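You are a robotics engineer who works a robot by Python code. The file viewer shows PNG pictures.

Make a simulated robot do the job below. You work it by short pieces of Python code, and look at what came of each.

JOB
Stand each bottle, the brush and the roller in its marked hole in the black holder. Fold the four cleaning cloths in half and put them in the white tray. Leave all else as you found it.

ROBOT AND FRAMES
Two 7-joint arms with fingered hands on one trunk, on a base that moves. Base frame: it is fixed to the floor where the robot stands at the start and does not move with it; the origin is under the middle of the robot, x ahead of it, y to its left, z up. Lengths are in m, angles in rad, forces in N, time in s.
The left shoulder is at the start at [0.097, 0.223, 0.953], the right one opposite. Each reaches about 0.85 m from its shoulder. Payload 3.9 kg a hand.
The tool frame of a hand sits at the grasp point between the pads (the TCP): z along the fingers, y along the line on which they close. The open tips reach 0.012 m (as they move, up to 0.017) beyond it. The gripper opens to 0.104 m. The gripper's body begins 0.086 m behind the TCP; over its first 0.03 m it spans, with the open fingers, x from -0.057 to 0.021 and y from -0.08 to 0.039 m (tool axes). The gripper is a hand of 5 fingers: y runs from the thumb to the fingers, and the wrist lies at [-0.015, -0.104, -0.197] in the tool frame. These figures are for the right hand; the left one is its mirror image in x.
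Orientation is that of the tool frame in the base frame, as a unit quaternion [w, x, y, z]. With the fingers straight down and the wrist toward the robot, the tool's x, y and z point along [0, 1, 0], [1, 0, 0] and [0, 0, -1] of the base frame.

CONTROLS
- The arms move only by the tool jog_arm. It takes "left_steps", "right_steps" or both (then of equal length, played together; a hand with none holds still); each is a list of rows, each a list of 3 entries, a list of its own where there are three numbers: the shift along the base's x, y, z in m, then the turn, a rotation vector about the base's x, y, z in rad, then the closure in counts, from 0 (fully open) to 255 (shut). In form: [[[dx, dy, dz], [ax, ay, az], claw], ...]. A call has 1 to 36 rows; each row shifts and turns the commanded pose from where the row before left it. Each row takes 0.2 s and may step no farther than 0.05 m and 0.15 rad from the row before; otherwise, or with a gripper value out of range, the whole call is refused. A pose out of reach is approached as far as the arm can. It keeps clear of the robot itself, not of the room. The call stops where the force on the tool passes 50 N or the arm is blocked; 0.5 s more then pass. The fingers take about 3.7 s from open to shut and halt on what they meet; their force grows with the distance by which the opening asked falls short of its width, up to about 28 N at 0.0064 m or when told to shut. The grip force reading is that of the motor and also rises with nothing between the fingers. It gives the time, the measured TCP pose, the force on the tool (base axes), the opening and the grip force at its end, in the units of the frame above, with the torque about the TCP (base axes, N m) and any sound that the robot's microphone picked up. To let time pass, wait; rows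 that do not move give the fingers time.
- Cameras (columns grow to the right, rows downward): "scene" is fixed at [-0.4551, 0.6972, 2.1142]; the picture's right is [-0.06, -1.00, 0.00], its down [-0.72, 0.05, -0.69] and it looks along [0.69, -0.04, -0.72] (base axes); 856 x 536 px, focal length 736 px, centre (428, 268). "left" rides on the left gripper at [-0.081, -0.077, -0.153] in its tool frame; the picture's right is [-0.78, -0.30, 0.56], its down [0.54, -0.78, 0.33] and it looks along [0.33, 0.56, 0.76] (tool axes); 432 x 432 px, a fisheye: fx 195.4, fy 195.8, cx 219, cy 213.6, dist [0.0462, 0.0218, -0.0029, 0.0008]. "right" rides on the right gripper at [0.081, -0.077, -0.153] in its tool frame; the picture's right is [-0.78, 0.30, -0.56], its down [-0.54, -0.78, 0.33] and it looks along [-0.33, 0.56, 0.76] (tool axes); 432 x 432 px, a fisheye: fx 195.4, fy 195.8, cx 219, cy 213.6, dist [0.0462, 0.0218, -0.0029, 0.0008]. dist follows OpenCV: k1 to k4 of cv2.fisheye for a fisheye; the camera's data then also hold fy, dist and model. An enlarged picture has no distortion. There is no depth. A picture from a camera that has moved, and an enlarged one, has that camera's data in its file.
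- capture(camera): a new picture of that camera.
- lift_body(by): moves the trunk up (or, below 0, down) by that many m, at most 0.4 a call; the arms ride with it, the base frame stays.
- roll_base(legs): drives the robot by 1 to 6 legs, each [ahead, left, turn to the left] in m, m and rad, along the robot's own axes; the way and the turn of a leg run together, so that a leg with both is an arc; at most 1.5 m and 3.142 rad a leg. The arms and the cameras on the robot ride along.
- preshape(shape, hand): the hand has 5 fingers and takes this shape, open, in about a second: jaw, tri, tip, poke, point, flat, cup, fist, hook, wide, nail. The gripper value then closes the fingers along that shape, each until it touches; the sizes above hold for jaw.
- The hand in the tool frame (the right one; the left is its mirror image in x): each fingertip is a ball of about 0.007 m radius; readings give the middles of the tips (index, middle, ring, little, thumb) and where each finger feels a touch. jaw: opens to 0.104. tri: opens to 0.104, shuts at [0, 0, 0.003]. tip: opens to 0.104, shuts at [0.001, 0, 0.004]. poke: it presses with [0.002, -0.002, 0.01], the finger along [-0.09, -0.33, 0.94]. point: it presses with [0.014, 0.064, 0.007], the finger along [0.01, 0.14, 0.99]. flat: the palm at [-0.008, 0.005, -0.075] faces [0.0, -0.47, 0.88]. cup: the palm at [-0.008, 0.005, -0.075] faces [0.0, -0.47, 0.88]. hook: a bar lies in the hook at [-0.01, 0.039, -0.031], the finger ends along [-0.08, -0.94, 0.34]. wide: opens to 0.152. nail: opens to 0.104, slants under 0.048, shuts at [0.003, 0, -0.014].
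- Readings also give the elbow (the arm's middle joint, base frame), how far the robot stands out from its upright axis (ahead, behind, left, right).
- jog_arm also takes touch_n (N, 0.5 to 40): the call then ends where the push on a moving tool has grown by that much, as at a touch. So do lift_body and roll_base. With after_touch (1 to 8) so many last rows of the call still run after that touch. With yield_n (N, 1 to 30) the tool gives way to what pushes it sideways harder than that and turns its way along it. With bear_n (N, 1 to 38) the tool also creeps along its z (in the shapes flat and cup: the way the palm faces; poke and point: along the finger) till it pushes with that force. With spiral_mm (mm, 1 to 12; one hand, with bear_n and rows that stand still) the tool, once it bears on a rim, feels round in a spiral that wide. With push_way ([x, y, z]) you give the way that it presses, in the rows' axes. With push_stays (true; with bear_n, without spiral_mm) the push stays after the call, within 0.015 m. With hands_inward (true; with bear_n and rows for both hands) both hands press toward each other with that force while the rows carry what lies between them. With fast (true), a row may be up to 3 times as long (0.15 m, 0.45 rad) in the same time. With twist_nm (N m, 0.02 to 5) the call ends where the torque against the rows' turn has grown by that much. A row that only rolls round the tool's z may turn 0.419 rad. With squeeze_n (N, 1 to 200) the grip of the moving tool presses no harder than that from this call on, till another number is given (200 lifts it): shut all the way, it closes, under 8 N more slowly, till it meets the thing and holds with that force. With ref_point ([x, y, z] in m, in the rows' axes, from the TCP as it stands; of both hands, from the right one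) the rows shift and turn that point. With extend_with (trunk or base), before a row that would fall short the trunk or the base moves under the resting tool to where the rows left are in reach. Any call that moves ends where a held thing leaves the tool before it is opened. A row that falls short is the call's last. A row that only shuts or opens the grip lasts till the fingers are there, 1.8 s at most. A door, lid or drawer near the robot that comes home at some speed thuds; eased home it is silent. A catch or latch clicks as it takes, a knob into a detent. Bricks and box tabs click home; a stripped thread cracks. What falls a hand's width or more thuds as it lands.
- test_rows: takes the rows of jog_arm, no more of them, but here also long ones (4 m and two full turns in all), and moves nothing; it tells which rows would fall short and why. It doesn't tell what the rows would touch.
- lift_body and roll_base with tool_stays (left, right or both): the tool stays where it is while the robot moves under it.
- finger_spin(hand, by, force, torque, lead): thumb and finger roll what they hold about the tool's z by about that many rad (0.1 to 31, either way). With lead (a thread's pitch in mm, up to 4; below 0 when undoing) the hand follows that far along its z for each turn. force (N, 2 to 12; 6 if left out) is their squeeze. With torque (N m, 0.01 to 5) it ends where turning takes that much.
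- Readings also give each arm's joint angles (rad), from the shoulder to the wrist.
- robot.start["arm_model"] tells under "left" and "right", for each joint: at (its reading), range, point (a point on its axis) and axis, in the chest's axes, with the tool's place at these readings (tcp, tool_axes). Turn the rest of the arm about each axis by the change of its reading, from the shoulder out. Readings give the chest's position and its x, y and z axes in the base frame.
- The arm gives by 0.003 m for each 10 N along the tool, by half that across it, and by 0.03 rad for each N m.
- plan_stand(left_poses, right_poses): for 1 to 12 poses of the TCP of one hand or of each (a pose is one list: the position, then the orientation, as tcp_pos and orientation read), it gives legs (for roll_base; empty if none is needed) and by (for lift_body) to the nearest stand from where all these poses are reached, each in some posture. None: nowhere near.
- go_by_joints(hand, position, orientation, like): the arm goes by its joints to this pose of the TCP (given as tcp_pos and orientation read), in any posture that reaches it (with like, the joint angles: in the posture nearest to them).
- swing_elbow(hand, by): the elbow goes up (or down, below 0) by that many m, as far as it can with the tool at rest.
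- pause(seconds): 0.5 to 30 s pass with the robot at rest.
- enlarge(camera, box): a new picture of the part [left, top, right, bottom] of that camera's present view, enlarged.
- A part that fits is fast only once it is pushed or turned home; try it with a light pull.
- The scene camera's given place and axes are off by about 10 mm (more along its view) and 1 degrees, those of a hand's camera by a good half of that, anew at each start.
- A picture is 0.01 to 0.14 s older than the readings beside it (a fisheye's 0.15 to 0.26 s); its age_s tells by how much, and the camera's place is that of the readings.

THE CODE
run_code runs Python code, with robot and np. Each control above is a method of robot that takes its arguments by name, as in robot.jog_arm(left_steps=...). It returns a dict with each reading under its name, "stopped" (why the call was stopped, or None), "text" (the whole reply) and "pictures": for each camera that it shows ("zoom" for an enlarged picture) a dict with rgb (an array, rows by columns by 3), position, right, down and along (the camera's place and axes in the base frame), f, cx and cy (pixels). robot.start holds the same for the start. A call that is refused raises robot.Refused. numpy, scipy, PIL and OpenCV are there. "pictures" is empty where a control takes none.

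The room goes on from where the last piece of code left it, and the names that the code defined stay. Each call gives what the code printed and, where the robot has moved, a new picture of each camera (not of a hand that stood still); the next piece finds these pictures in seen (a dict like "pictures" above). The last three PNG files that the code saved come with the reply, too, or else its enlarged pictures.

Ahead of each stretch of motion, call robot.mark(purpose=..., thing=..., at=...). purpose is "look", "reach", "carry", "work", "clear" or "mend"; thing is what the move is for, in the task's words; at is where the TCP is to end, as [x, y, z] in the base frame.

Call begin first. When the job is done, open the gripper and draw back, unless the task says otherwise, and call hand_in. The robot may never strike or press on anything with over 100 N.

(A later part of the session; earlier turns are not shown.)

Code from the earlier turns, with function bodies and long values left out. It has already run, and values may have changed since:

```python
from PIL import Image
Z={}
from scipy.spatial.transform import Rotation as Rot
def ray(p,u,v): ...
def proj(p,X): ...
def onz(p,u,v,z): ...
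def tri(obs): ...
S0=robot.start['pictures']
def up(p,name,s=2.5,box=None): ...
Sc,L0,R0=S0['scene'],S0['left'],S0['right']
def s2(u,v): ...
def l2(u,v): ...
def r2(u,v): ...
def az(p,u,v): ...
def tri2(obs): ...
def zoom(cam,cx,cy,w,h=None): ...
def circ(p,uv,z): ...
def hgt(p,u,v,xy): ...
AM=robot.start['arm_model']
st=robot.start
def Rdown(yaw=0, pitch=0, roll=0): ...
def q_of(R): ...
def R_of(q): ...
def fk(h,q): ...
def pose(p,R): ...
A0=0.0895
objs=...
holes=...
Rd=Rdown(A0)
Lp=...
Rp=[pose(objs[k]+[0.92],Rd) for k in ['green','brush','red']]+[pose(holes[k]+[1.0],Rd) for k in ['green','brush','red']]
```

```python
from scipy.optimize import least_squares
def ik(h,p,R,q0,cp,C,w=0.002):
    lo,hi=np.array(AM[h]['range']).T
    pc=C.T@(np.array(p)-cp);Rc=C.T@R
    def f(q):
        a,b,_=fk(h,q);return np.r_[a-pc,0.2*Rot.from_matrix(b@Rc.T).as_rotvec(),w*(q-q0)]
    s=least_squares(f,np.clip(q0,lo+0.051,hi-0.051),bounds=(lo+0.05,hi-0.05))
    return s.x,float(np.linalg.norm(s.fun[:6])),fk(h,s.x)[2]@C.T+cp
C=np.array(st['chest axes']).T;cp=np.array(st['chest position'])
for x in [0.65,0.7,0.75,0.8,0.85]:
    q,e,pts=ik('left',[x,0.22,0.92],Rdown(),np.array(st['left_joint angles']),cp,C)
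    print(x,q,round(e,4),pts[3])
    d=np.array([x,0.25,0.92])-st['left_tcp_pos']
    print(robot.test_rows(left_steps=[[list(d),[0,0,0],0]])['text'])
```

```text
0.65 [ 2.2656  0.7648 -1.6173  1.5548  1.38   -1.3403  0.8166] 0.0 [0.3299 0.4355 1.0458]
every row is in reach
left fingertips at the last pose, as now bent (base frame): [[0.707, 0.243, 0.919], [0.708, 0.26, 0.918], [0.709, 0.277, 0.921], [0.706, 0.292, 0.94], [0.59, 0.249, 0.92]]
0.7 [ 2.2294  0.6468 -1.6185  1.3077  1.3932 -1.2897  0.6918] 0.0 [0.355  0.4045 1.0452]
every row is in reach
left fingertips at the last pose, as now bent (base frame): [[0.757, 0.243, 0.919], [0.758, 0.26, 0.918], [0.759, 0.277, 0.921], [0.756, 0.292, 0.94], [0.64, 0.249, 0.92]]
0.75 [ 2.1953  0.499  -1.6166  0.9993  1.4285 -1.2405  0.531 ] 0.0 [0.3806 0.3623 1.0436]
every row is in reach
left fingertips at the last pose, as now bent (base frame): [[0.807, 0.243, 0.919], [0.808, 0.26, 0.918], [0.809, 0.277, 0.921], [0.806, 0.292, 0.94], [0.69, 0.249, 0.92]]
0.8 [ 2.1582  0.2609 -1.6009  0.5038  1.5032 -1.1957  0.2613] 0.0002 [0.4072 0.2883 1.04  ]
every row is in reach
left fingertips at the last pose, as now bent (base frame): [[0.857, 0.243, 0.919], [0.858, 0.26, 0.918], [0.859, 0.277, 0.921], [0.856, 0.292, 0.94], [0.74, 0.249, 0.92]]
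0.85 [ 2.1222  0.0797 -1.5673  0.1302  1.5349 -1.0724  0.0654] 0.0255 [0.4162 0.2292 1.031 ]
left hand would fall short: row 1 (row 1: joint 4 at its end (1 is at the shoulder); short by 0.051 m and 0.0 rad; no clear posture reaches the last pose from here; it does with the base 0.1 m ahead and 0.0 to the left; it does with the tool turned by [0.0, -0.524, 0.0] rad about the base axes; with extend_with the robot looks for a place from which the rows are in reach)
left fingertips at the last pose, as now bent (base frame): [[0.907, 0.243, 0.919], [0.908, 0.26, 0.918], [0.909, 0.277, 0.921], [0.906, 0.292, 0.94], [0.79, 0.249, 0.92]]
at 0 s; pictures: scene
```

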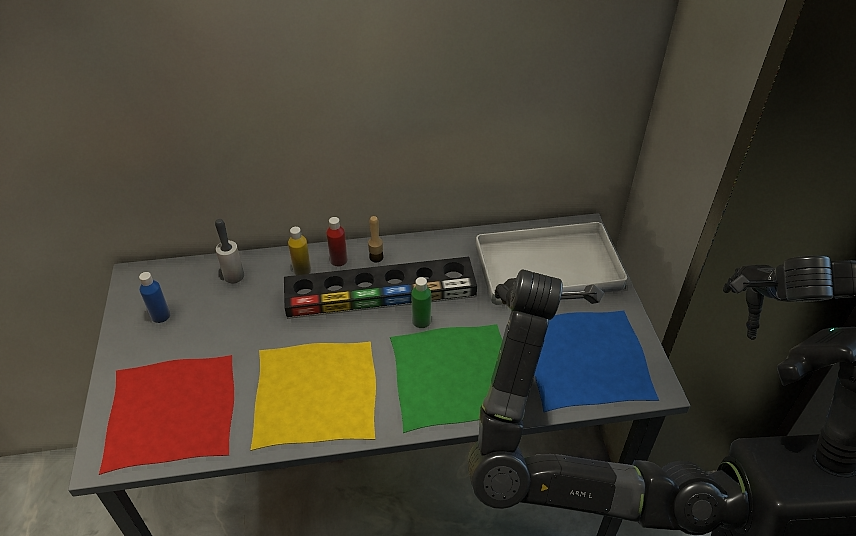

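```python
for z in [0.92,1.0,1.1]:
  for x in [0.76,0.78,0.8,0.82]:
    d=np.array([x,0.22,z])-st['left_tcp_pos']
    print(z,x,robot.test_rows(left_steps=[[list(d),[0,0,0],0]])['text'].split('\n')[0][:260])
Z['rb']=zoom('right',100,340,180)
Z['lb']=zoom('left',380,300,100)
```

```text
0.92 0.76 every row is in reach
0.92 0.78 every row is in reach
0.92 0.8 every row is in reach
0.92 0.82 left hand would fall short: row 1 (row 1: the arm is stretched; short by 0.011 m and 0.0 rad; the last pose is in reach with the trunk moved by -0.05 m; with extend_with the robot looks for a place from which the rows are in reach)
1.0 0.76 every row is in reach
1.0 0.78 every row is in reach
1.0 0.8 left hand would fall short: row 1 (row 1: the arm is stretched; short by 0.02 m and 0.0 rad; no clear posture reaches the last pose from here; it does with the base 0.1 m ahead and 0.0 to the left; it does with the tool turned by [0.367, -0.367, 0.0] rad about
1.0 0.82 left hand would fall short: row 1 (row 1: the arm is stretched; short by 0.045 m and 0.0 rad; no clear posture reaches the last pose from here; it does with the base 0.1 m ahead and 0.0 to the left; it does with the tool turned by [0.367, -0.367, 0.0] rad abou
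1.1 0.76 left hand would fall short: row 1 (row 1: the arm is stretched; short by 0.033 m and 0.0 rad; no clear posture reaches the last pose from here; it does with the base 0.1 m ahead and 0.0 to the left; it does with the tool turned by [0.367, -0.367, 0.0] rad abou
1.1 0.78 left hand would fall short: row 1 (row 1: the arm is stretched; short by 0.056 m and 0.0 rad; no clear posture reaches the last pose from here; it does with the base 0.1 m ahead and 0.0 to the left and the trunk moved by 0.15; it does with the tool turned by [
1.1 0.8 left hand would fall short: row 1 (row 1: the arm is stretched; short by 0.078 m and 0.0 rad; no clear posture reaches the last pose from here; it does with the base 0.1 m ahead and 0.0 to the left and the trunk moved by 0.3; it does with the tool turned by [0
1.1 0.82 left hand would fall short: row 1 (row 1: the arm is stretched; short by 0.1 m and 0.0 rad; no clear posture reaches the last pose from here; it does with the base 0.2 m ahead and 0.0 to the left; with extend_with the robot looks for a place from which the row
at 0 s; pictures: scene, 052_zoom.png, 053_zoom.png
```

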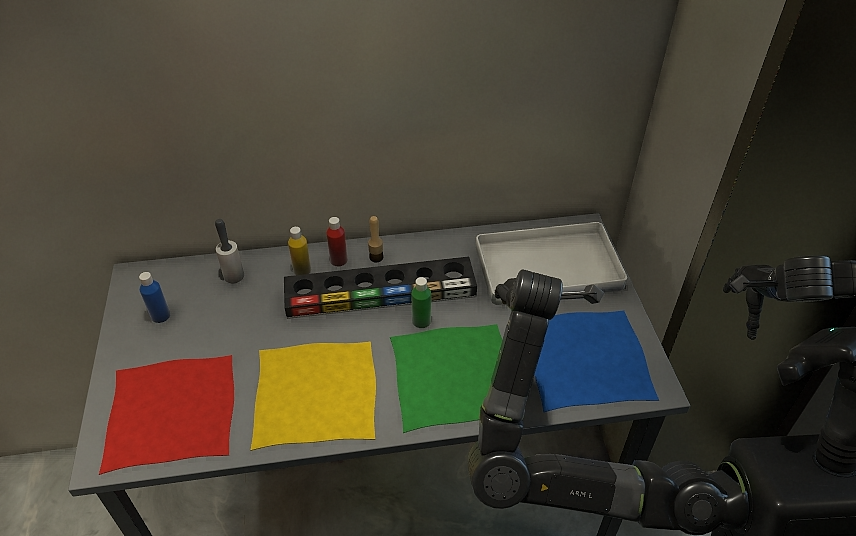

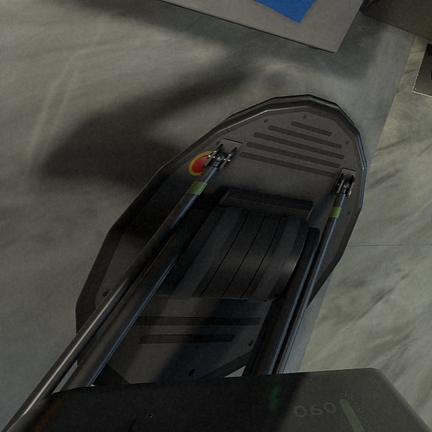

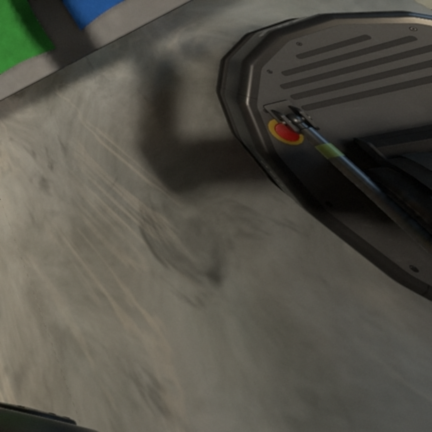

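```python
Z['cred']=zoom('scene',168,412,200);Z['cyel']=zoom('scene',314,395,200);Z['cgre']=zoom('scene',450,378,200);Z['cblu']=zoom('scene',595,360,200);Z['tray']=zoom('scene',552,262,180)
O=np.array([0.375,0.091]);U=np.array([np.cos(A0),np.sin(A0)]);V=np.array([-np.sin(A0),np.cos(A0)])
def W(u,v,z=None):
    p=O+u*U+v*V
    return p if z is None else np.r_[p,z]
def UV(p): return np.array([(np.array(p[:2])-O)@U,(np.array(p[:2])-O)@V]+list(p[2:]))
def leg_to(xy,hd):
    x,y,h=st['robot x, y, heading'];d=np.array(xy)-[x,y];th=hd-h
    d=np.array([[np.cos(h),np.sin(h)],[-np.sin(h),np.cos(h)]])@d
    if abs(th)>1e-4:
        M=np.array([[np.sin(th),-(1-np.cos(th))],[1-np.cos(th),np.sin(th)]])/th
        d=np.linalg.solve(M,d)
    return [float(d[0]),float(d[1]),float(th)]
def upd(r):
    global st
    st=dict(st);st.update({k:v for k,v in r.items() if k!='pictures'});return r
lg=leg_to(W(-0.17,0.617),A0);print(lg)
robot.mark(purpose='reach',thing='green bottle',at=[0.645,0.645,0.917])
r=upd(robot.roll_base(legs=[lg]));print(r['text'])
```

```text
[0.17818319513290998, 0.6816944384976015, 0.0935]
t: 4.2
left_tcp_pos: [0.5096, 1.1958, 1.0444]
left_orientation: [-0.001, 0.67, 0.742, -0.001]
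left_contact_force: [0.0, 0.4, 0.0]
left_moment: [-0.04, 0.02, -0.02]
left_finger_gap: 0.1037
left_grasp_force: 0.0
left_shape: jaw
left_fingertips: [[-0.0056, 0.0576, 0.0033], [0.0105, 0.0594, 0.0045], [0.0272, 0.0594, -0.0002], [0.042, 0.0569, -0.0178], [-0.0003, -0.0591, 0.0025]]
left_joint angles: [2.752, 1.431, -1.496, 1.724, 1.649, -1.859, 0.304]
left_elbow: [0.224, 1.249, 1.004]
right_tcp_pos: [0.5706, 0.7746, 1.0319]
right_orientation: [-0.001, 0.67, 0.743, -0.001]
right_contact_force: [0.5, 0.1, 0.4]
right_moment: [-0.01, 0.1, 0.0]
right_finger_gap: 0.1037
right_grasp_force: 0.0
right_shape: jaw
right_fingertips: [[0.0061, 0.0578, 0.0031], [-0.0112, 0.0597, 0.0045], [-0.0277, 0.0588, -0.0004], [-0.0435, 0.0567, -0.0191], [-0.0005, -0.0595, 0.0022]]
right_joint angles: [2.627, 0.225, -1.422, 1.745, -1.447, 1.719, -1.602]
right_elbow: [0.502, 0.452, 1.175]
trunk travel left (down, up): [-0.094, 0.298]
robot x, y, heading: [0.1388, 0.6931, 0.103]
stands out: [0.51, 0.45, 0.61, 0.33]
chest position: [0.2023, 0.7001, 0.9651]
chest axes: [[0.946, 0.0965, -0.3095], [-0.1019, 0.9948, -0.0012], [0.3078, 0.0327, 0.9509]]
at 4 s; pictures: scene, right, left, 057_zoom.png, 058_zoom.png, 059_zoom.png
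```

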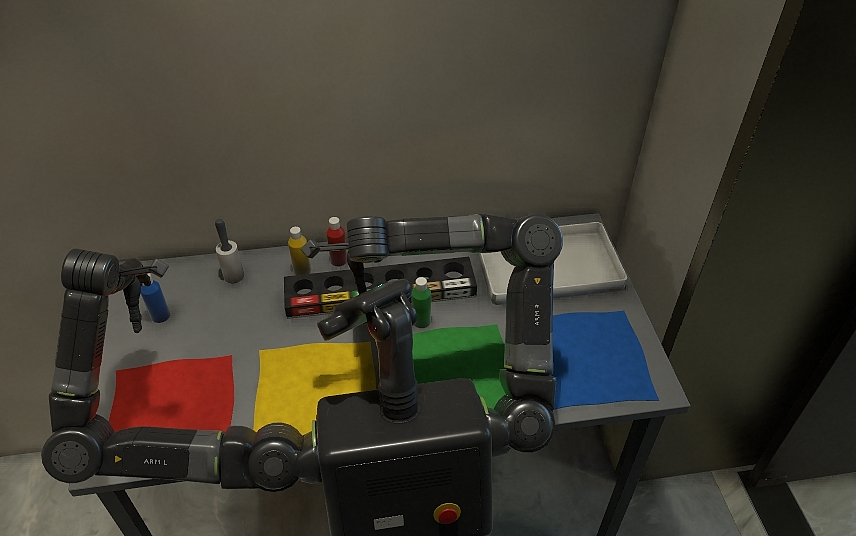

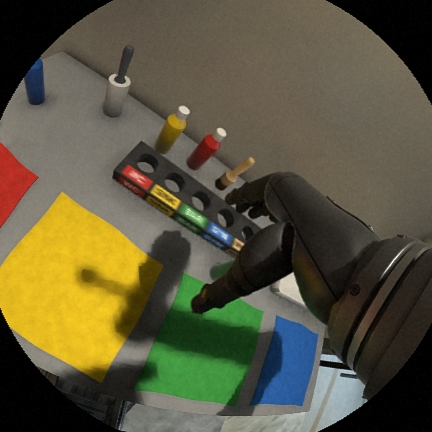

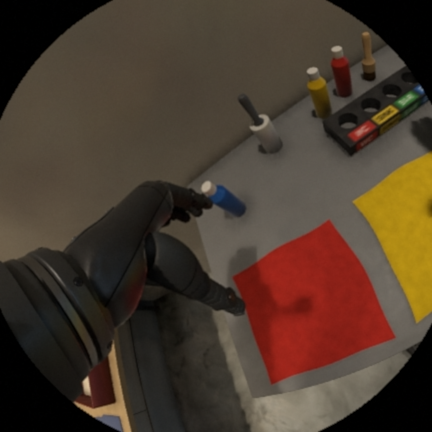

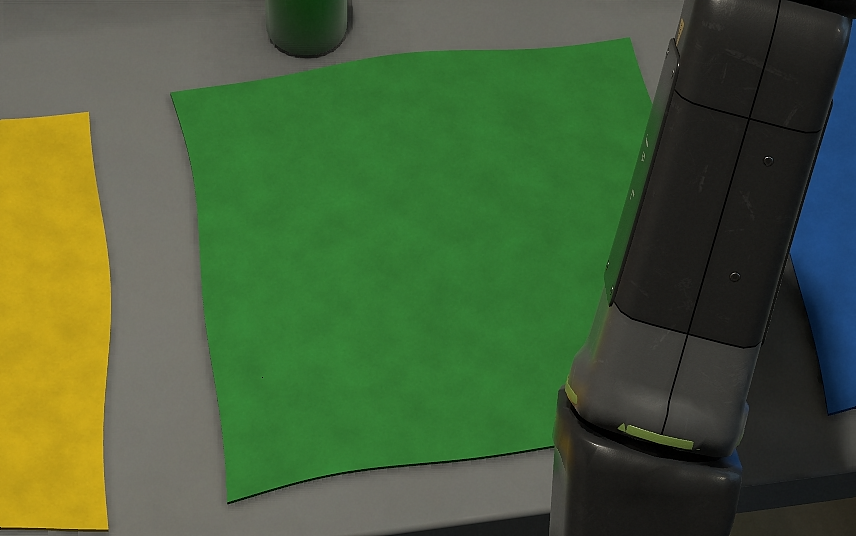

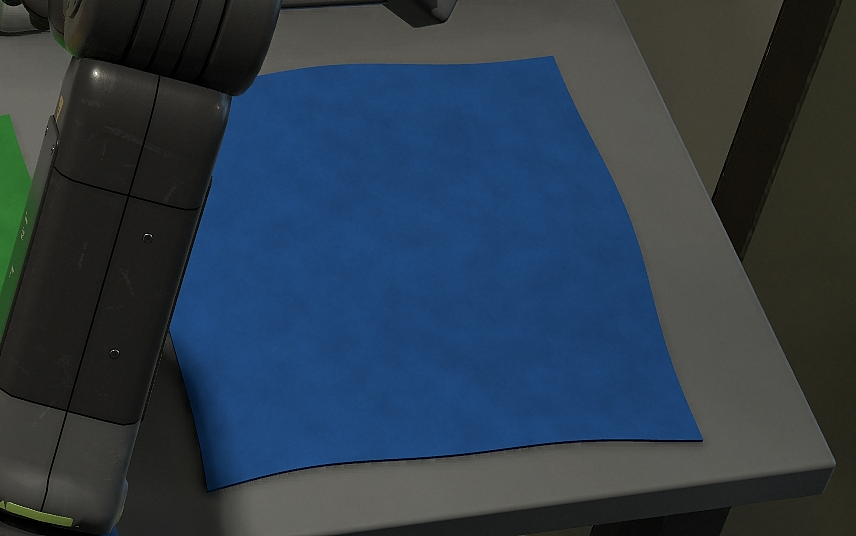

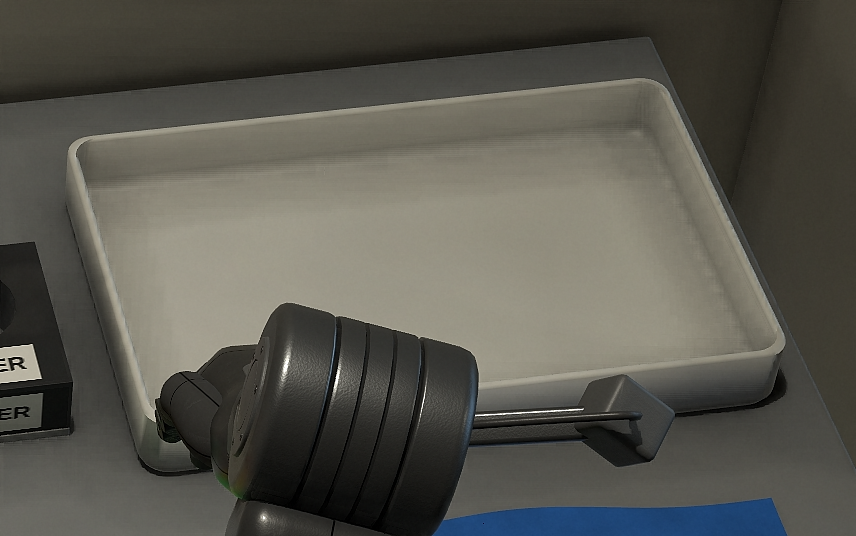

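```python
from PIL import ImageDraw
def tp(h,s=None):
    s=s or st
    return np.array(s[h+'_tcp_pos']),R_of(s[h+'_orientation'])
def hz(h,cx,cy,w):
    cx=min(max(cx,w/2),432-w/2);cy=min(max(cy,w/2),432-w/2)
    p=dict(zoom(h,cx,cy,w));p['hand']=h;p['tp']=tp(h);p['tips']=np.array(st[h+'_fingertips']);return p
def sheet(ps,name,s=2,marks=None):
    ims=[]
    for i,p in enumerate(ps):
        im=Image.fromarray(p['rgb']);im=im.resize((im.width*s,im.height*s),Image.LANCZOS)
        if marks:
            d=ImageDraw.Draw(im)
            for m in marks[i]:
                m=np.atleast_2d(m)*s+(s-1)/2
                if len(m)==1:
                    u,v=m[0];d.line([u-5,v,u+5,v],fill=(255,0,255));d.line([u,v-5,u,v+5],fill=(255,0,255))
                else:
                    for u,v in m: d.ellipse([u-1,v-1,u+1,v+1],fill=(0,255,255))
        ims.append(im)
    out=Image.new('RGB',(sum(i.width for i in ims),ims[0].height));x=0
    for im in ims: out.paste(im,(x,0));x+=im.width
    out.save(name)
def bright(p,g=0.6):
    q=dict(p);q['rgb']=(255*(p['rgb']/255.)**g).astype(np.uint8);return q
Z['r1']=hz('right',185,165,150);Z['l1']=hz('left',355,100,140)
Z['r1t']=hz('right',215,255,150);Z['l1t']=hz('left',222,255,150)
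for k in ['r1','l1','r1t']: print({a:b for a,b in Z[k].items() if a not in('rgb','tips','tp')})
sheet([Z['r1'],Z['l1']],'a.png')
def tipmarks(p):
    t,R=p['tp'];out=[]
    for k in p['tips']:
        X=t+R@k;d=X-p['position'];d/=np.linalg.norm(d);a=np.cross(d,[0,0,1.]);a/=np.linalg.norm(a);b=np.cross(d,a)
        out.append(np.array([proj(p,X+0.007*(a*np.cos(s)+b*np.sin(s))) for s in np.linspace(0,6.28,24)]))
    return out
sheet([bright(Z['r1t']),bright(Z['l1t'])],'b.png',marks=[tipmarks(Z['r1t']),tipmarks(Z['l1t'])])
```

```text
{'position': array([0.488 , 0.8475, 1.1839]), 'right': array([ 0.3758, -0.7425,  0.5545]), 'down': array([-0.7189, -0.6112, -0.3313]), 'along': array([ 0.5848, -0.2741, -0.7634]), 'f': 461.1, 'cx': 321.0, 'cy': 363.1, 'age_s': 0.225, 'hand': 'right'}
{'position': array([0.4414, 1.1073, 1.197 ]), 'right': array([-0.2179, -0.8015, -0.5569]), 'down': array([-0.8278,  0.454 , -0.3296]), 'along': array([ 0.517 ,  0.3892, -0.7623]), 'f': 226.1, 'cx': -53.1, 'cy': 484.7, 'age_s': 0.241, 'hand': 'left'}
{'position': array([0.488 , 0.8475, 1.1839]), 'right': array([ 0.3758, -0.7425,  0.5545]), 'down': array([-0.7189, -0.6112, -0.3313]), 'along': array([ 0.5848, -0.2741, -0.7634]), 'f': 483.2, 'cx': 228.5, 'cy': 91.6, 'age_s': 0.225, 'hand': 'right'}
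at 4 s; pictures: a.png, b.png
```

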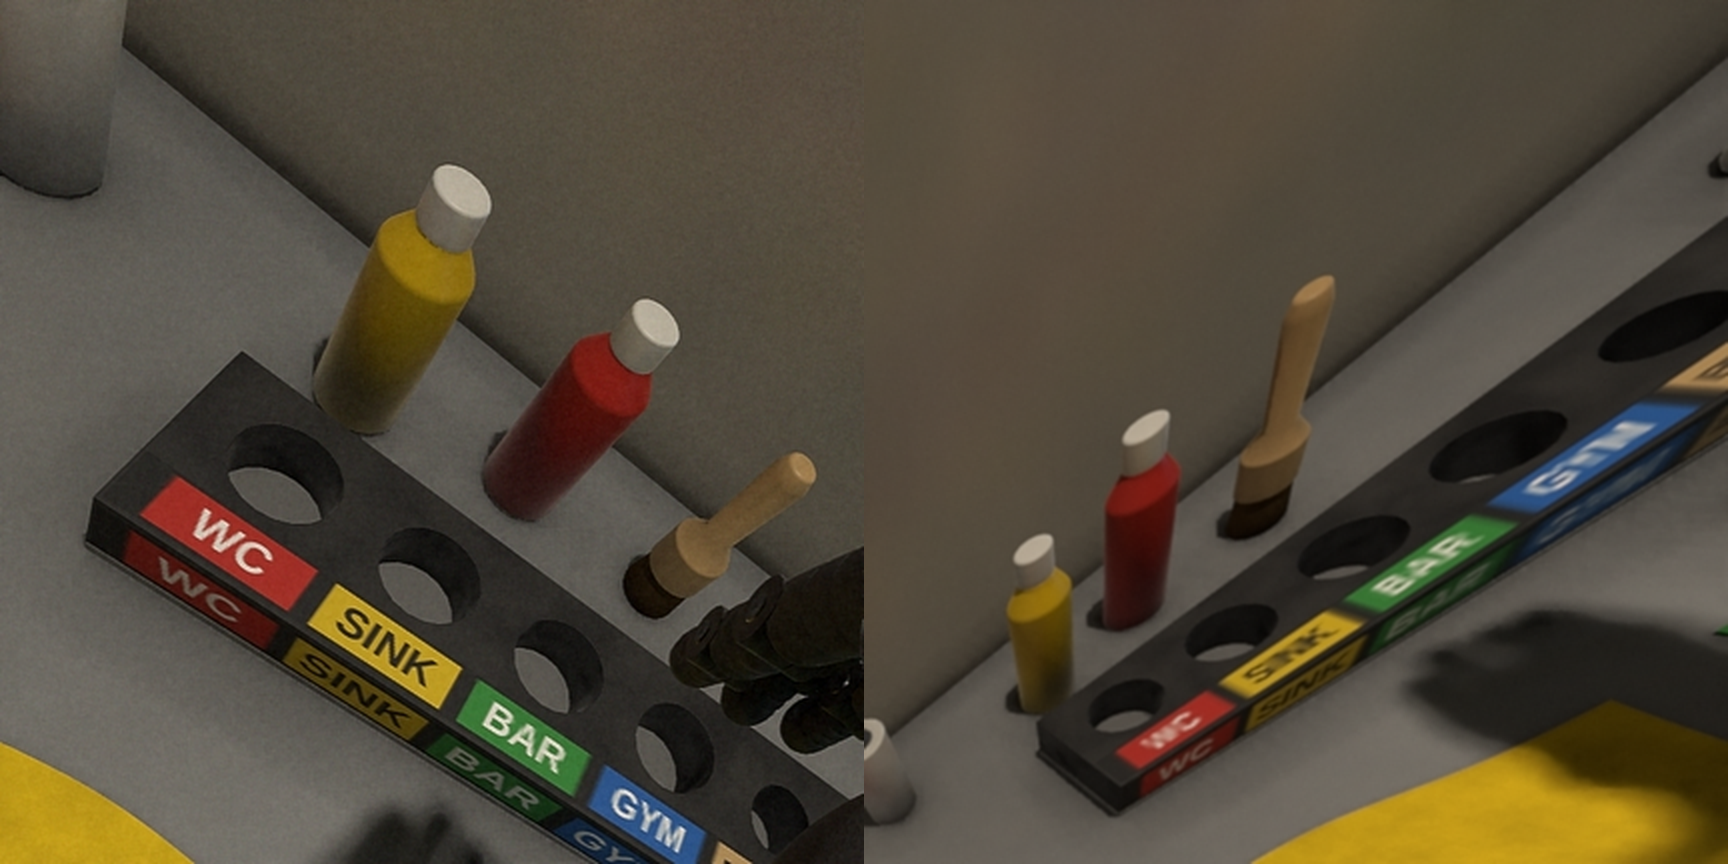

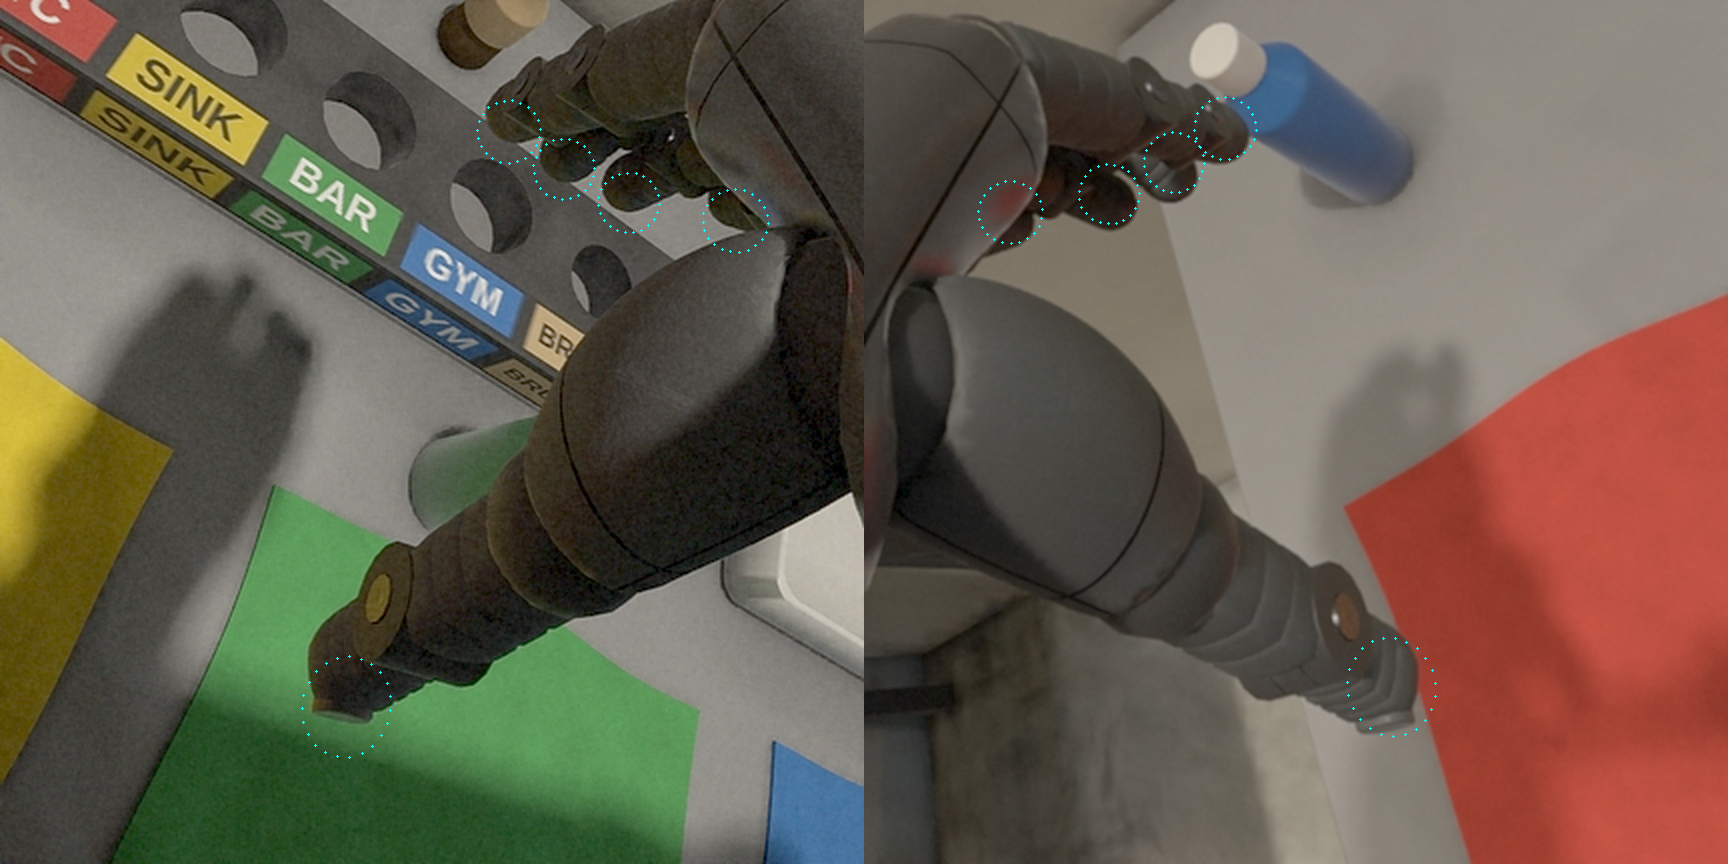

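```python
for h in ['left','right']:
    S0[h]['hand']=h;S0[h]['tp']=tp(h,robot.start)
def corr(p,cal=None):
    cal=CAL if cal is None else cal
    h=p.get('hand','scene');c=cal[h];q=dict(p)
    Rt=p['tp'][1] if h!='scene' else np.eye(3)
    Rm=Rot.from_rotvec(Rt@c[3:]).as_matrix()
    q['position']=np.array(p['position'])+Rt@c[:3]
    for k in ['right','down','along']: q[k]=Rm@np.array(p[k])
    return q
CAL={k:np.zeros(6) for k in ['scene','left','right']}
OBS=[]  # (pic,name,kind,data,sigma px)
def ob(p,name,u,v,s=2,off=0,sig=0.8): OBS.append((p,name,'pt',np.array([(u-off)/s,v/s]),sig))
def obox(p,name,u0,u1,v0,v1,s=2,off=0,sig=0.7): OBS.append((p,name,'box',np.array([(u0-off)/s,(u1-off)/s,v0/s,v1/s]),sig))
p=Z['r1']
for n,u,v in [('top_yellow',461,191),('top_red',654,323),('top_brush',798,468),('hFL',243,351),('hNL',93,498)]: ob(p,n,u,v)
for i,b in enumerate([(229,343,423,524),(379,481,528,623),(514,604,620,713),(636,713,703,793)]): obox(p,'hole%d'%i,*b)
p=Z['l1']
for n,u,v in [('top_yellow',1034,549),('top_red',1146,427),('top_brush',1316,288),('hFL',1038,722),('hNL',1120,783),('c_yFR',1613,700)]: ob(p,n,u,v,off=864,sig=1.2)
for i,b in enumerate([(1090,1165,679,732),(1186,1277,604,661),(1298,1410,516,579),(1429,1567,411,483)]): obox(p,'hole%d'%i,*b,off=864,sig=1.2)
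for n,u,v in [('c_yFR',174,451),('c_gFL',274,485),('c_gFR',699,711),('c_bFL',774,740)]: ob(Z['r1t'],n,u,v)
for n,u,v in [('c_rFL',1345,508),('top_blue',1221,51)]: ob(Z['l1t'],n,u,v,off=864)
for n,u,v in [('tip0',512,114),('tip1',566,154),('tip2',632,187)]: ob(Z['r1t'],n,u,v,sig=3)
for n,u,v in [('tip0',1220,135),('tip1',1171,173),('tip2',1108,202)]: ob(Z['l1t'],n,u,v,off=864,sig=3)
# scene
for k,n,u,v in [('blue','top_blue',362,129),('roller','top_roller',356,64),('yrb','top_red',409,92),('yrb','top_yellow',154,156),('yrb','top_brush',670,78),('b','top_green',380,273),('a','hFL',180,250),('a','hNL',184,415),('b','hFR',638,142),('b','hNR',681,299),
   ('cgre','c_gFL',171,92),('cgre','c_gFR',629,38),('cgre','c_gNL',228,501),('cgre','c_yFR',89,112),('cgre','c_yNR',107,529),('cblu','c_bFR',553,56),('cblu','c_bNR',702,439),('cblu','c_bNL',208,490)]: ob(Z[k],n,u,v,s=1,sig=1.3)
for k,i,b in [('a',0,(231,340,264,344)),('a',1,(396,503,246,325)),('a',2,(559,665,228,307)),('b',3,(185,292,211,289)),('b',4,(354,443,200,265)),('b',5,(497,617,171,257))]: obox(Z[k],'hole%d'%i,*b,s=1,sig=1.2)
for k,n,uv in [('blue','blue',[(404,415),(425,435),(456,440),(495,430),(520,410),(528,385)]),('roller','roller',[(388,450),(410,470),(445,476),(485,467),(512,448),(521,422)]),('yrb','red',[(384,368),(405,391),(440,397),(475,387),(496,360)]),('yrb','brush',[(641,340),(655,362),(686,370),(718,360),(734,335)]),('b','green',[(333,492),(350,518),(385,527),(418,517),(435,490)])]:
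    OBS.append((Z[k],'base_'+n,'rim',uv,0.001))
for n,u,v in [('c_rFL',233,741),('c_rNR',458,910),('c_rNL',199,948),('c_yNL',501,899),('c_rFR',464,711),('c_yFL',519,700)]: ob(Sc,n,u,v,sig=0.6)
for n,u,v in [('c_bFR',846,311),('c_bNR',1050,492),('c_bNL',800,681),('c_bFL',656,460),('c_gFR',615,498),('c_gNL',521,842),('c_gNR',750,721),('c_yNR',482,866),('c_yNL',353,900),('c_rNR',338,908),('c_rNL',270,931),('hFR',511,398)]: ob(L0,n,u,v,s=2.5,sig=0.8)
for n,u,v in [('c_bFR',374,403),('c_bNR',227,641),('c_bFL',167,275),('c_gFR',123,255),('hFR',223,137)]: ob(R0,n,u,v,s=2.5,sig=0.8)
P0={'T':[0.79],'hh':[0.04],'H':[0.137,0.184,0.134],'holder':[0.7314,0.9166,A0,0.072],'hr':[0.0238,0.02,0.027],'br':[0.0217,0.025,0.018]}
for k in objs: P0['o_'+k]=list(objs[k])
for n,xy in dict(hFL=(0.767,0.965),hNL=(0.669,0.957),hFR=(0.806,0.516),hNR=(0.708,0.507)).items(): P0[n]=list(xy)
for k in CAL: P0['cal_'+k]=[0]*6
def kind(n): return {'roller':1,'brush':2}.get(n,0)
def holeC(P,i):
    x,y,a,s=P['holder'];return np.array([x+i*s*np.sin(a),y-i*s*np.cos(a),P['T'][0]+P['hh'][0]])
def point(P,n,p):
    T=P['T'][0]
    if n.startswith('top_'): return np.r_[P['o_'+n[4:]],T+P['H'][kind(n[4:])]]
    if n.startswith('in'): return np.r_[P[n],T+P['H'][0]]
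    if n.startswith('tip'): return p['tp'][0]+p['tp'][1]@p['tips'][int(n[3])]
    if n.startswith('c_'): return np.r_[P[n],T+0.002]
    if n.startswith('x_'): return np.array(P[n])
    return np.r_[P[n],T+P['hh'][0]]
CS=np.c_[np.cos(np.linspace(0,2*np.pi,90)),np.sin(np.linspace(0,2*np.pi,90)),np.zeros(90)]
def projN(p,X):
    X=X-p['position'];c=np.c_[X@p['right'],X@p['down'],X@p['along']]
    return np.c_[p['cx']+p['f']*c[:,0]/c[:,2],p['cy']+p['f']*c[:,1]/c[:,2]]
def BA(verbose=True):
    global CAL,PP
    for p,n,k,d,s in OBS:
        if n.startswith('c_') and n not in P0: P0[n]=list(onz(p,*d,0.79)[:2])
    keys=list(P0);x0=np.concatenate([P0[k] for k in keys]).astype(float);ix=np.cumsum([0]+[len(P0[k]) for k in keys])
    def un(x): return {k:x[ix[i]:ix[i+1]] for i,k in enumerate(keys)}
    def res(x,parts=False):
        P=un(x);cal={k:P['cal_'+k] for k in CAL};out=[];cache={}
        for p,n,k,d,s in OBS:
            if id(p) not in cache: cache[id(p)]=corr(p,cal)
            q=cache[id(p)]
            if k=='pt': e=(proj(q,point(P,n,p))-d)/s
            elif k=='box':
                i=int(n[4]);uv=projN(q,holeC(P,i)+CS*P['hr'][{4:1,5:2}.get(i,0)])
                e=(np.array([uv[:,0].min(),uv[:,0].max(),uv[:,1].min(),uv[:,1].max()])-d)/s
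            elif k=='rim': e=np.array([np.linalg.norm(onz(q,u,v,P['T'][0]+0.001)[:2]-P['o_'+n[5:]])-P['br'][kind(n[5:])] for u,v in d])/s
            elif k=='prior': e=(P[n]-d)/s
            out.append(e)
        if parts: return out
        out+=[cal['scene']/np.array([.01,.01,.01,.015,.015,.015]),cal['left']/np.array([.004]*3+[.008]*3),cal['right']/np.array([.004]*3+[.008]*3)]
        return np.concatenate(out)
    s=least_squares(res,x0,x_scale=0.001,loss='soft_l1',f_scale=2)
    PP=un(s.x);CAL={k:PP['cal_'+k] for k in CAL};sd=un(np.sqrt(np.diag(np.linalg.pinv(s.jac.T@s.jac))))
    for k in keys: P0[k]=list(PP[k])
    if verbose:
        print('cost',s.cost,len(s.fun))
        for k in keys:
            if not k.startswith('c_'): print(k,PP[k],sd[k])
        for o,e in zip(OBS,res(s.x,True)):
            if np.abs(e).max()>2.2: print('big',o[0].get('hand'),o[1],e)
BA()
```

```text
cost 27.34116833616514 229
T [0.798] [0.0014]
hh [0.0388] [0.0007]
H [0.1361 0.183  0.1332] [0.0007 0.0013 0.0009]
holder [0.7311 0.9185 0.0912 0.0718] [0.0014 0.0008 0.002  0.0001]
hr [0.0236 0.0199 0.0268] [0.0001 0.0003 0.0003]
br [0.0218 0.025  0.0176] [0.0005 0.0009 0.0006]
o_blue [0.6923 1.2505] [0.0015 0.001 ]
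o_roller [0.811  1.0964] [0.0021 0.001 ]
o_yellow [0.822  0.9309] [0.0018 0.0009]
o_red [0.8504 0.8416] [0.0018 0.0009]
o_brush [0.8549 0.7478] [0.0017 0.0009]
o_green [0.6412 0.646 ] [0.0015 0.001 ]
hFL [0.7664 0.9669] [0.0016 0.0009]
hNL [0.6677 0.958 ] [0.0014 0.0009]
hFR [0.8068 0.5205] [0.0018 0.0011]
hNR [0.7091 0.5112] [0.0017 0.0011]
cal_scene [-0.0006  0.0014 -0.0068 -0.0013 -0.0056  0.0029] [0.0042 0.0043 0.004  0.0019 0.0032 0.0018]
cal_left [-0.0052 -0.0016 -0.003  -0.0006  0.0096  0.0012] [0.0011 0.0015 0.0013 0.0034 0.0018 0.0016]
cal_right [-0.0022 -0.0037 -0.0007  0.0055  0.0076 -0.0051] [0.0012 0.0015 0.0014 0.0044 0.0026 0.0018]
big right top_brush [ 2.4601 -0.5541]
at 4 s; pictures: none, as the robot has not moved
```

```python
from scipy.interpolate import PchipInterpolator
T=float(PP['T'][0])
CL={'left':0,'right':0}
def claw(gap): return int(round(np.clip(255*(1-gap/0.104),0,255)))
def path(h,wps,n=None,step=0.035,rstep=0.11,c=None,cfrac=(0,0.8),ease=True,start=None):
    # wps: list of (pos,R or None); smooth curve through them
    p0,R0_=start or tp(h);Ps=[p0];Rs=[R0_]
    for p,R in wps: Ps.append(np.array(p,float));Rs.append(R if R is not None else Rs[-1])
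    Ps=np.array(Ps);rv=np.array([Rot.from_matrix(R@R0_.T).as_rotvec() for R in Rs])
    d=np.maximum(np.linalg.norm(np.diff(Ps,axis=0),axis=1),np.linalg.norm(np.diff(rv,axis=0),axis=1)*step/rstep)+1e-6
    s=np.r_[0,np.cumsum(d)];f=PchipInterpolator(s,np.c_[Ps,rv])
    ss=np.linspace(0,s[-1],400);X=f(ss)
    dl=np.maximum(np.linalg.norm(np.diff(X[:,:3],axis=0),axis=1),np.linalg.norm(np.diff(X[:,3:],axis=0),axis=1)*step/rstep)+1e-9
    Ls=np.r_[0,np.cumsum(dl)]
    if n is None: n=max(1,int(np.ceil(Ls[-1]/step+(1.3 if ease else 0))))
    w=np.ones(n)
    if ease and n>=4: w[0]=0.55;w[-1]=0.35;w[-2]=0.75
    tt=np.r_[0,np.cumsum(w)]/w.sum()
    X=f(np.interp(tt*Ls[-1],Ls,ss));rows=[]
    c0=CL[h];c=c0 if c is None else c
    for i in range(n):
        dr=(Rot.from_rotvec(X[i+1,3:])*Rot.from_rotvec(X[i,3:]).inv()).as_rotvec()
        a=np.clip(((i+1)/n-cfrac[0])/max(cfrac[1]-cfrac[0],1e-6),0,1)
        rows.append([[float(x) for x in X[i+1,:3]-X[i,:3]],[float(x) for x in dr],int(round(c0+(c-c0)*a))])
    return rows
def still(c,n=1): return [[[0,0,0],[0,0,0],int(c)] for _ in range(n)]
def rep(r,hs):
    print('t',r.get('t'),'stopped:',r['stopped'])
    for h in hs:
        p,R=tp(h);print(h,'tcp',p,'uv',UV(p)[:2],'zaxis',R[:,2],'F',st[h+'_contact_force'],'M',st[h+'_moment'],'gap',st[h+'_finger_gap'],'grip',st[h+'_grasp_force'],'elbow',st[h+'_elbow'])
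    for l in r['text'].split('\n'):
        if not any(l.startswith(k) for k in ['t:','left_t','right_t','left_o','right_o','left_c','right_c','left_m','right_m','left_f','right_f','left_g','right_g','left_s','right_s','left_j','right_j','left_e','right_e','trunk tr','robot x','stands','chest']): print('  |',l)
def jog(left=None,right=None,quiet=False,**kw):
    a={}
    if left: a['left_steps']=left
    if right: a['right_steps']=right
    r=upd(robot.jog_arm(**a,**kw))
    if left: CL['left']=left[-1][2]
    if right: CL['right']=right[-1][2]
    if not quiet or r['stopped']: rep(r,[h for h,x in (('left',left),('right',right)) if x])
    return r
def test(left=None,right=None):
    a={}
    if left: a['left_steps']=left
    if right: a['right_steps']=right
    t=robot.test_rows(**a)['text'];ok=t.startswith('every row')
    if not ok: print(t)
    return ok
def OB(k): return np.array(PP['o_'+k])
HI=dict(red=0,yellow=1,green=2,blue=3,brush=4,roller=5)
def HO(k): return holeC(PP,HI[k])[:2]
def gpos(h,xy,z,R):  # TCP so that the axis of the thing lies between index and middle finger
    return np.r_[xy,z]+R[:,0]*(0.0022 if h=='right' else -0.0022)
Rg=Rdown(A0+0.15)
g=gpos('right',OB('green'),T+0.133,Rg)
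robot.mark(purpose='reach',thing='green bottle',at=list(g))
upd(robot.preshape(shape='tri',hand='right'))
rows=path('right',[(g+[-0.005,0.015,0.06],Rg),(g+[0,0,0.03],Rg)],c=claw(0.05),step=0.025)
if test(right=rows):
    r=jog(right=rows);print(r['text'])
```

```text
t 8.2 stopped: None
right tcp [0.6401 0.6466 0.9623] uv [0.3137 0.5297] zaxis [-0.0028 -0.0003 -1.    ] F [0.0, -0.2, 0.0] M [0.03, 0.0, 0.01] gap 0.05 grip 0.1 elbow [0.508, 0.313, 1.091]
  | right joints allow a turn about the tool's z of: [2.618, -0.873]
t: 8.2
left_tcp_pos: [0.5094, 1.1978, 1.0436]
left_orientation: [-0.001, 0.67, 0.742, -0.002]
left_contact_force: [0.0, 0.3, -0.2]
left_moment: [-0.04, 0.0, -0.02]
left_finger_gap: 0.1037
left_grasp_force: 0.0
left_shape: jaw
left_fingertips: [[-0.0056, 0.0576, 0.0033], [0.0105, 0.0594, 0.0045], [0.0272, 0.0594, -0.0002], [0.042, 0.0569, -0.0178], [-0.0003, -0.0591, 0.0025]]
left_joint angles: [2.752, 1.435, -1.496, 1.723, 1.649, -1.857, 0.3]
left_elbow: [0.223, 1.249, 1.003]
right_tcp_pos: [0.6401, 0.6466, 0.9623]
right_orientation: [-0.001, 0.619, 0.785, -0.001]
right_contact_force: [0.0, -0.2, 0.0]
right_moment: [0.03, 0.0, 0.01]
right_finger_gap: 0.05
right_grasp_force: 0.1
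right_shape: tri
right_fingertips: [[0.0092, 0.0318, 0.0045], [-0.0092, 0.0317, 0.0041], [-0.0249, -0.0077, -0.0553], [-0.0359, -0.0094, -0.0622], [-0.0004, -0.0331, 0.0029]]
right_joint angles: [2.417, 0.686, -1.468, 2.021, -1.611, 1.559, -1.92]
right_elbow: [0.508, 0.313, 1.091]
right joints allow a turn about the tool's z of: [2.618, -0.873]
trunk travel left (down, up): [-0.094, 0.298]
robot x, y, heading: [0.1387, 0.6933, 0.104]
stands out: [0.56, 0.45, 0.61, 0.48]
chest position: [0.2024, 0.7004, 0.9652]
chest axes: [[0.946, 0.0966, -0.3096], [-0.102, 0.9948, -0.0013], [0.3078, 0.0328, 0.9509]]
at 8 s; pictures: scene, right
```

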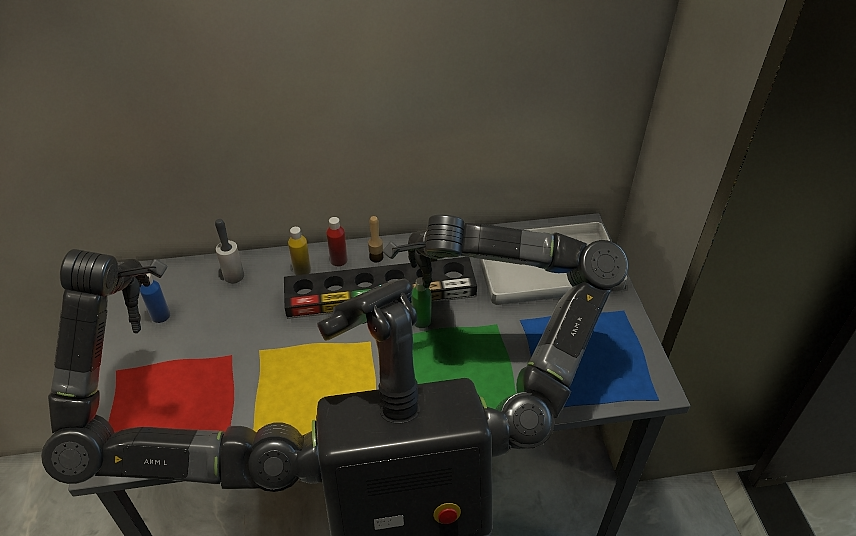

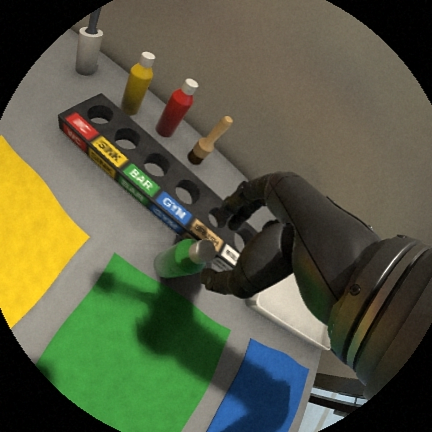

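```python
def gpos(h,xy,z,R): return np.r_[xy,z]-R[:,1]*(-0.0005)
def ring(p,c,r,n=28): return np.array([proj(p,np.array(c)+r*np.array([np.cos(a),np.sin(a),0])) for a in np.linspace(0,2*np.pi,n,endpoint=False)])
def look(h,X,w=90):
    c=proj(corr(dict(seen[h],hand=h,tp=tp(h))) if False else handcam(h),X);return hz(h,c[0],c[1],w)
def handcam(h):
    s=S0[h];t0,R0_=s['tp'];t,R=tp(h);D=R@R0_.T
    q={k:s[k] for k in ['f','fy','cx','cy','dist','model']}
    q.update(position=t+D@(s['position']-t0),right=D@s['right'],down=D@s['down'],along=D@s['along'],hand=h,tp=(t,R));return corr(q)
def holemarks(p):
    q=corr(p);return [ring(q,holeC(PP,i),PP['hr'][{4:1,5:2}.get(i,0)]) for i in range(6)]
def objmarks(p,k,xy=None,dz=0):
    q=corr(p);xy=OB(k) if xy is None else xy;j=kind(k)
    return [ring(q,np.r_[xy,T+dz],PP['br'][j]),ring(q,np.r_[xy,T+dz+PP['H'][j]],[0.012,0.007,0.007][j]),proj(q,np.r_[xy,T+dz+PP['H'][j]])]
Z['r2a']=look('right',np.r_[OB('green'),T+0.07],100);Z['r2b']=look('right',holeC(PP,2)+[0.02,0,0],150)
sheet([bright(Z['r2a']),bright(Z['r2b'])],'a.png',marks=[objmarks(Z['r2a'],'green')+tipmarks(corr(Z['r2a'])),holemarks(Z['r2b'])+objmarks(Z['r2b'],'brush')+objmarks(Z['r2b'],'red')])
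```

```text
at 8 s; pictures: a.png
```

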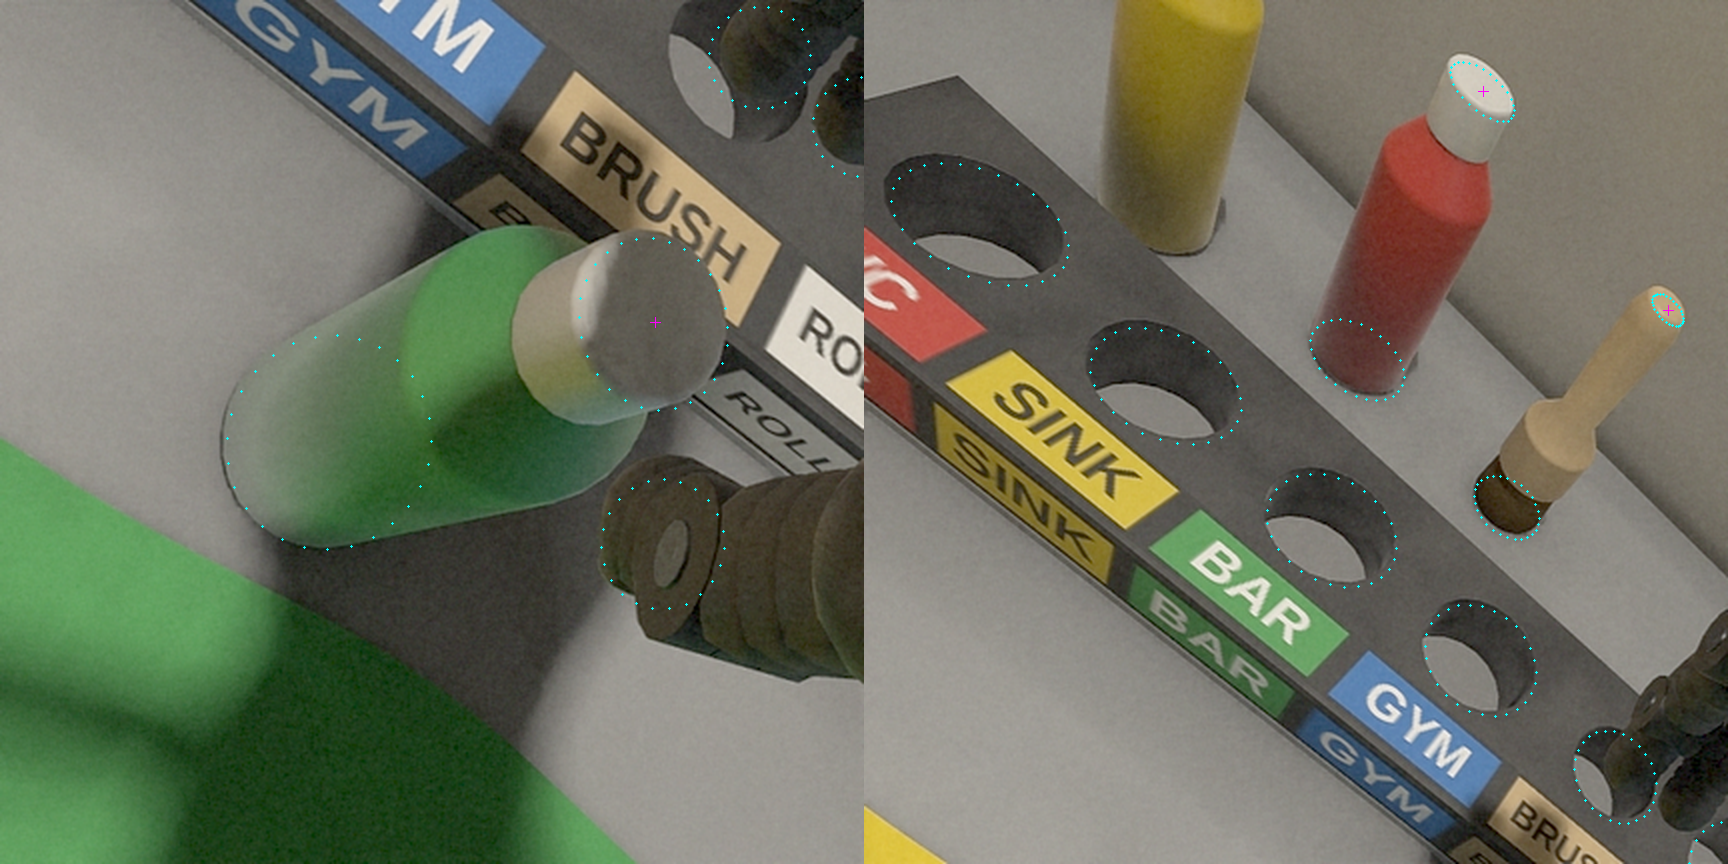

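```python
ob(Z['r2a'],'top_green',648,318,sig=1.2)
p=Z['r2b']
for i,b in enumerate([(884,1066,153,280),(1086,1240,320,438),(1265,1396,467,582),(1423,1536,599,712)]): obox(p,'hole%d'%i,*b,off=864)
for n,u,v in [('hFL',958,75),('top_red',1481,87),('top_brush',1665,306)]: ob(p,n,u,v,off=864)
OBS.append((Z['r2a'],'base_green','rim',[(u/2,v/2) for u,v in [(223,450),(236,385),(245,510),(290,542),(340,546)]],0.001))
BA();T=float(PP['T'][0])
g=gpos('right',OB('green'),T+0.130,Rg)
robot.mark(purpose='reach',thing='green bottle',at=list(g))
rows=path('right',[(g+[0,0,0.015],Rg),(g,Rg)],n=4,c=claw(0.04))
r=jog(right=rows+still(255,1),squeeze_n=15)
print(r['right_fingertips'])
```

```text
cost 50.45452726924355 258
T [0.8005] [0.0014]
hh [0.0398] [0.0006]
H [0.1359 0.1826 0.1331] [0.0006 0.0013 0.0008]
holder [0.7277 0.919  0.0929 0.0716] [0.0012 0.0008 0.0017 0.0001]
hr [0.0237 0.0198 0.0267] [0.0001 0.0003 0.0003]
br [0.0216 0.0249 0.0173] [0.0004 0.0009 0.0006]
o_blue [0.6895 1.2504] [0.0014 0.0009]
o_roller [0.8083 1.0969] [0.0019 0.001 ]
o_yellow [0.8191 0.9314] [0.0015 0.0008]
o_red [0.8475 0.8424] [0.0014 0.0008]
o_brush [0.8521 0.7489] [0.0015 0.0008]
o_green [0.6384 0.6472] [0.0013 0.0008]
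hFL [0.7625 0.9673] [0.0012 0.0009]
hNL [0.6644 0.9578] [0.0013 0.0008]
hFR [0.8036 0.5218] [0.0015 0.001 ]
hNR [0.7061 0.5126] [0.0014 0.001 ]
cal_scene [-0.0021  0.0019 -0.0075 -0.0017 -0.0066  0.0037] [0.0038 0.004  0.0036 0.0018 0.0028 0.0017]
cal_left [-0.0051 -0.0033 -0.0052  0.0002  0.0096  0.001 ] [0.0011 0.0014 0.0013 0.0032 0.0018 0.0015]
cal_right [-0.0021 -0.0063 -0.0013  0.0034  0.0071 -0.0075] [0.001  0.0013 0.0013 0.0022 0.0016 0.0014]
big right top_brush [ 2.4486 -0.8921]
big right hole0 [-2.4427 -0.0585  0.2674 -0.8477]
t 11.3 stopped: None
right tcp [0.6383 0.6474 0.9309] uv [0.312  0.5306] zaxis [-0.0028 -0.0003 -1.    ] F [-0.2, 0.0, -0.1] M [0.02, 0.02, 0.02] gap 0.0177 grip 10.6 elbow [0.512, 0.309, 1.076]
  | right joints allow a turn about the tool's z of: [4.887, -0.873]
[[0.0089, 0.0159, 0.0043], [-0.0093, 0.0153, 0.0025], [-0.0253, -0.007, -0.0599], [-0.0368, -0.0071, -0.0661], [0.0005, -0.017, 0.0028]]
at 11 s; pictures: scene, right
```

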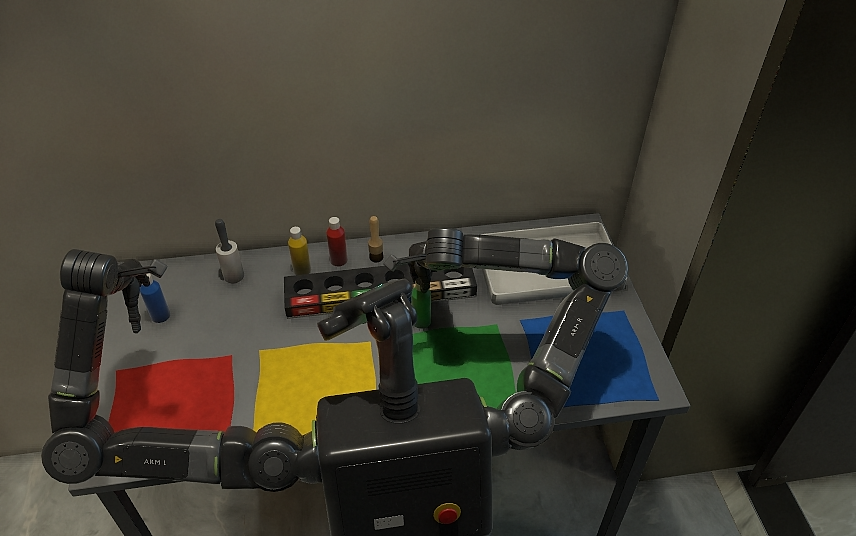

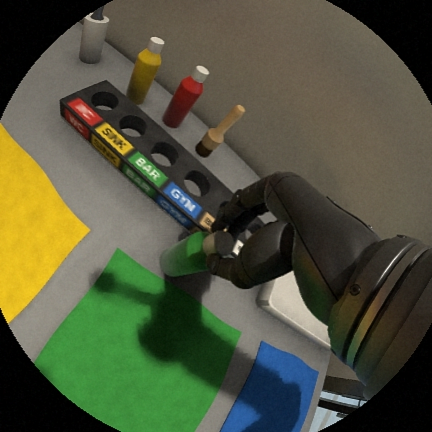

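```python
Z['r3a']=look('right',np.r_[OB('green'),T+0.07],100)
sheet([bright(Z['r3a'])],'a.png',marks=[objmarks(Z['r3a'],'green')+tipmarks(corr(Z['r3a']))])
```

```text
at 11 s; pictures: a.png
```

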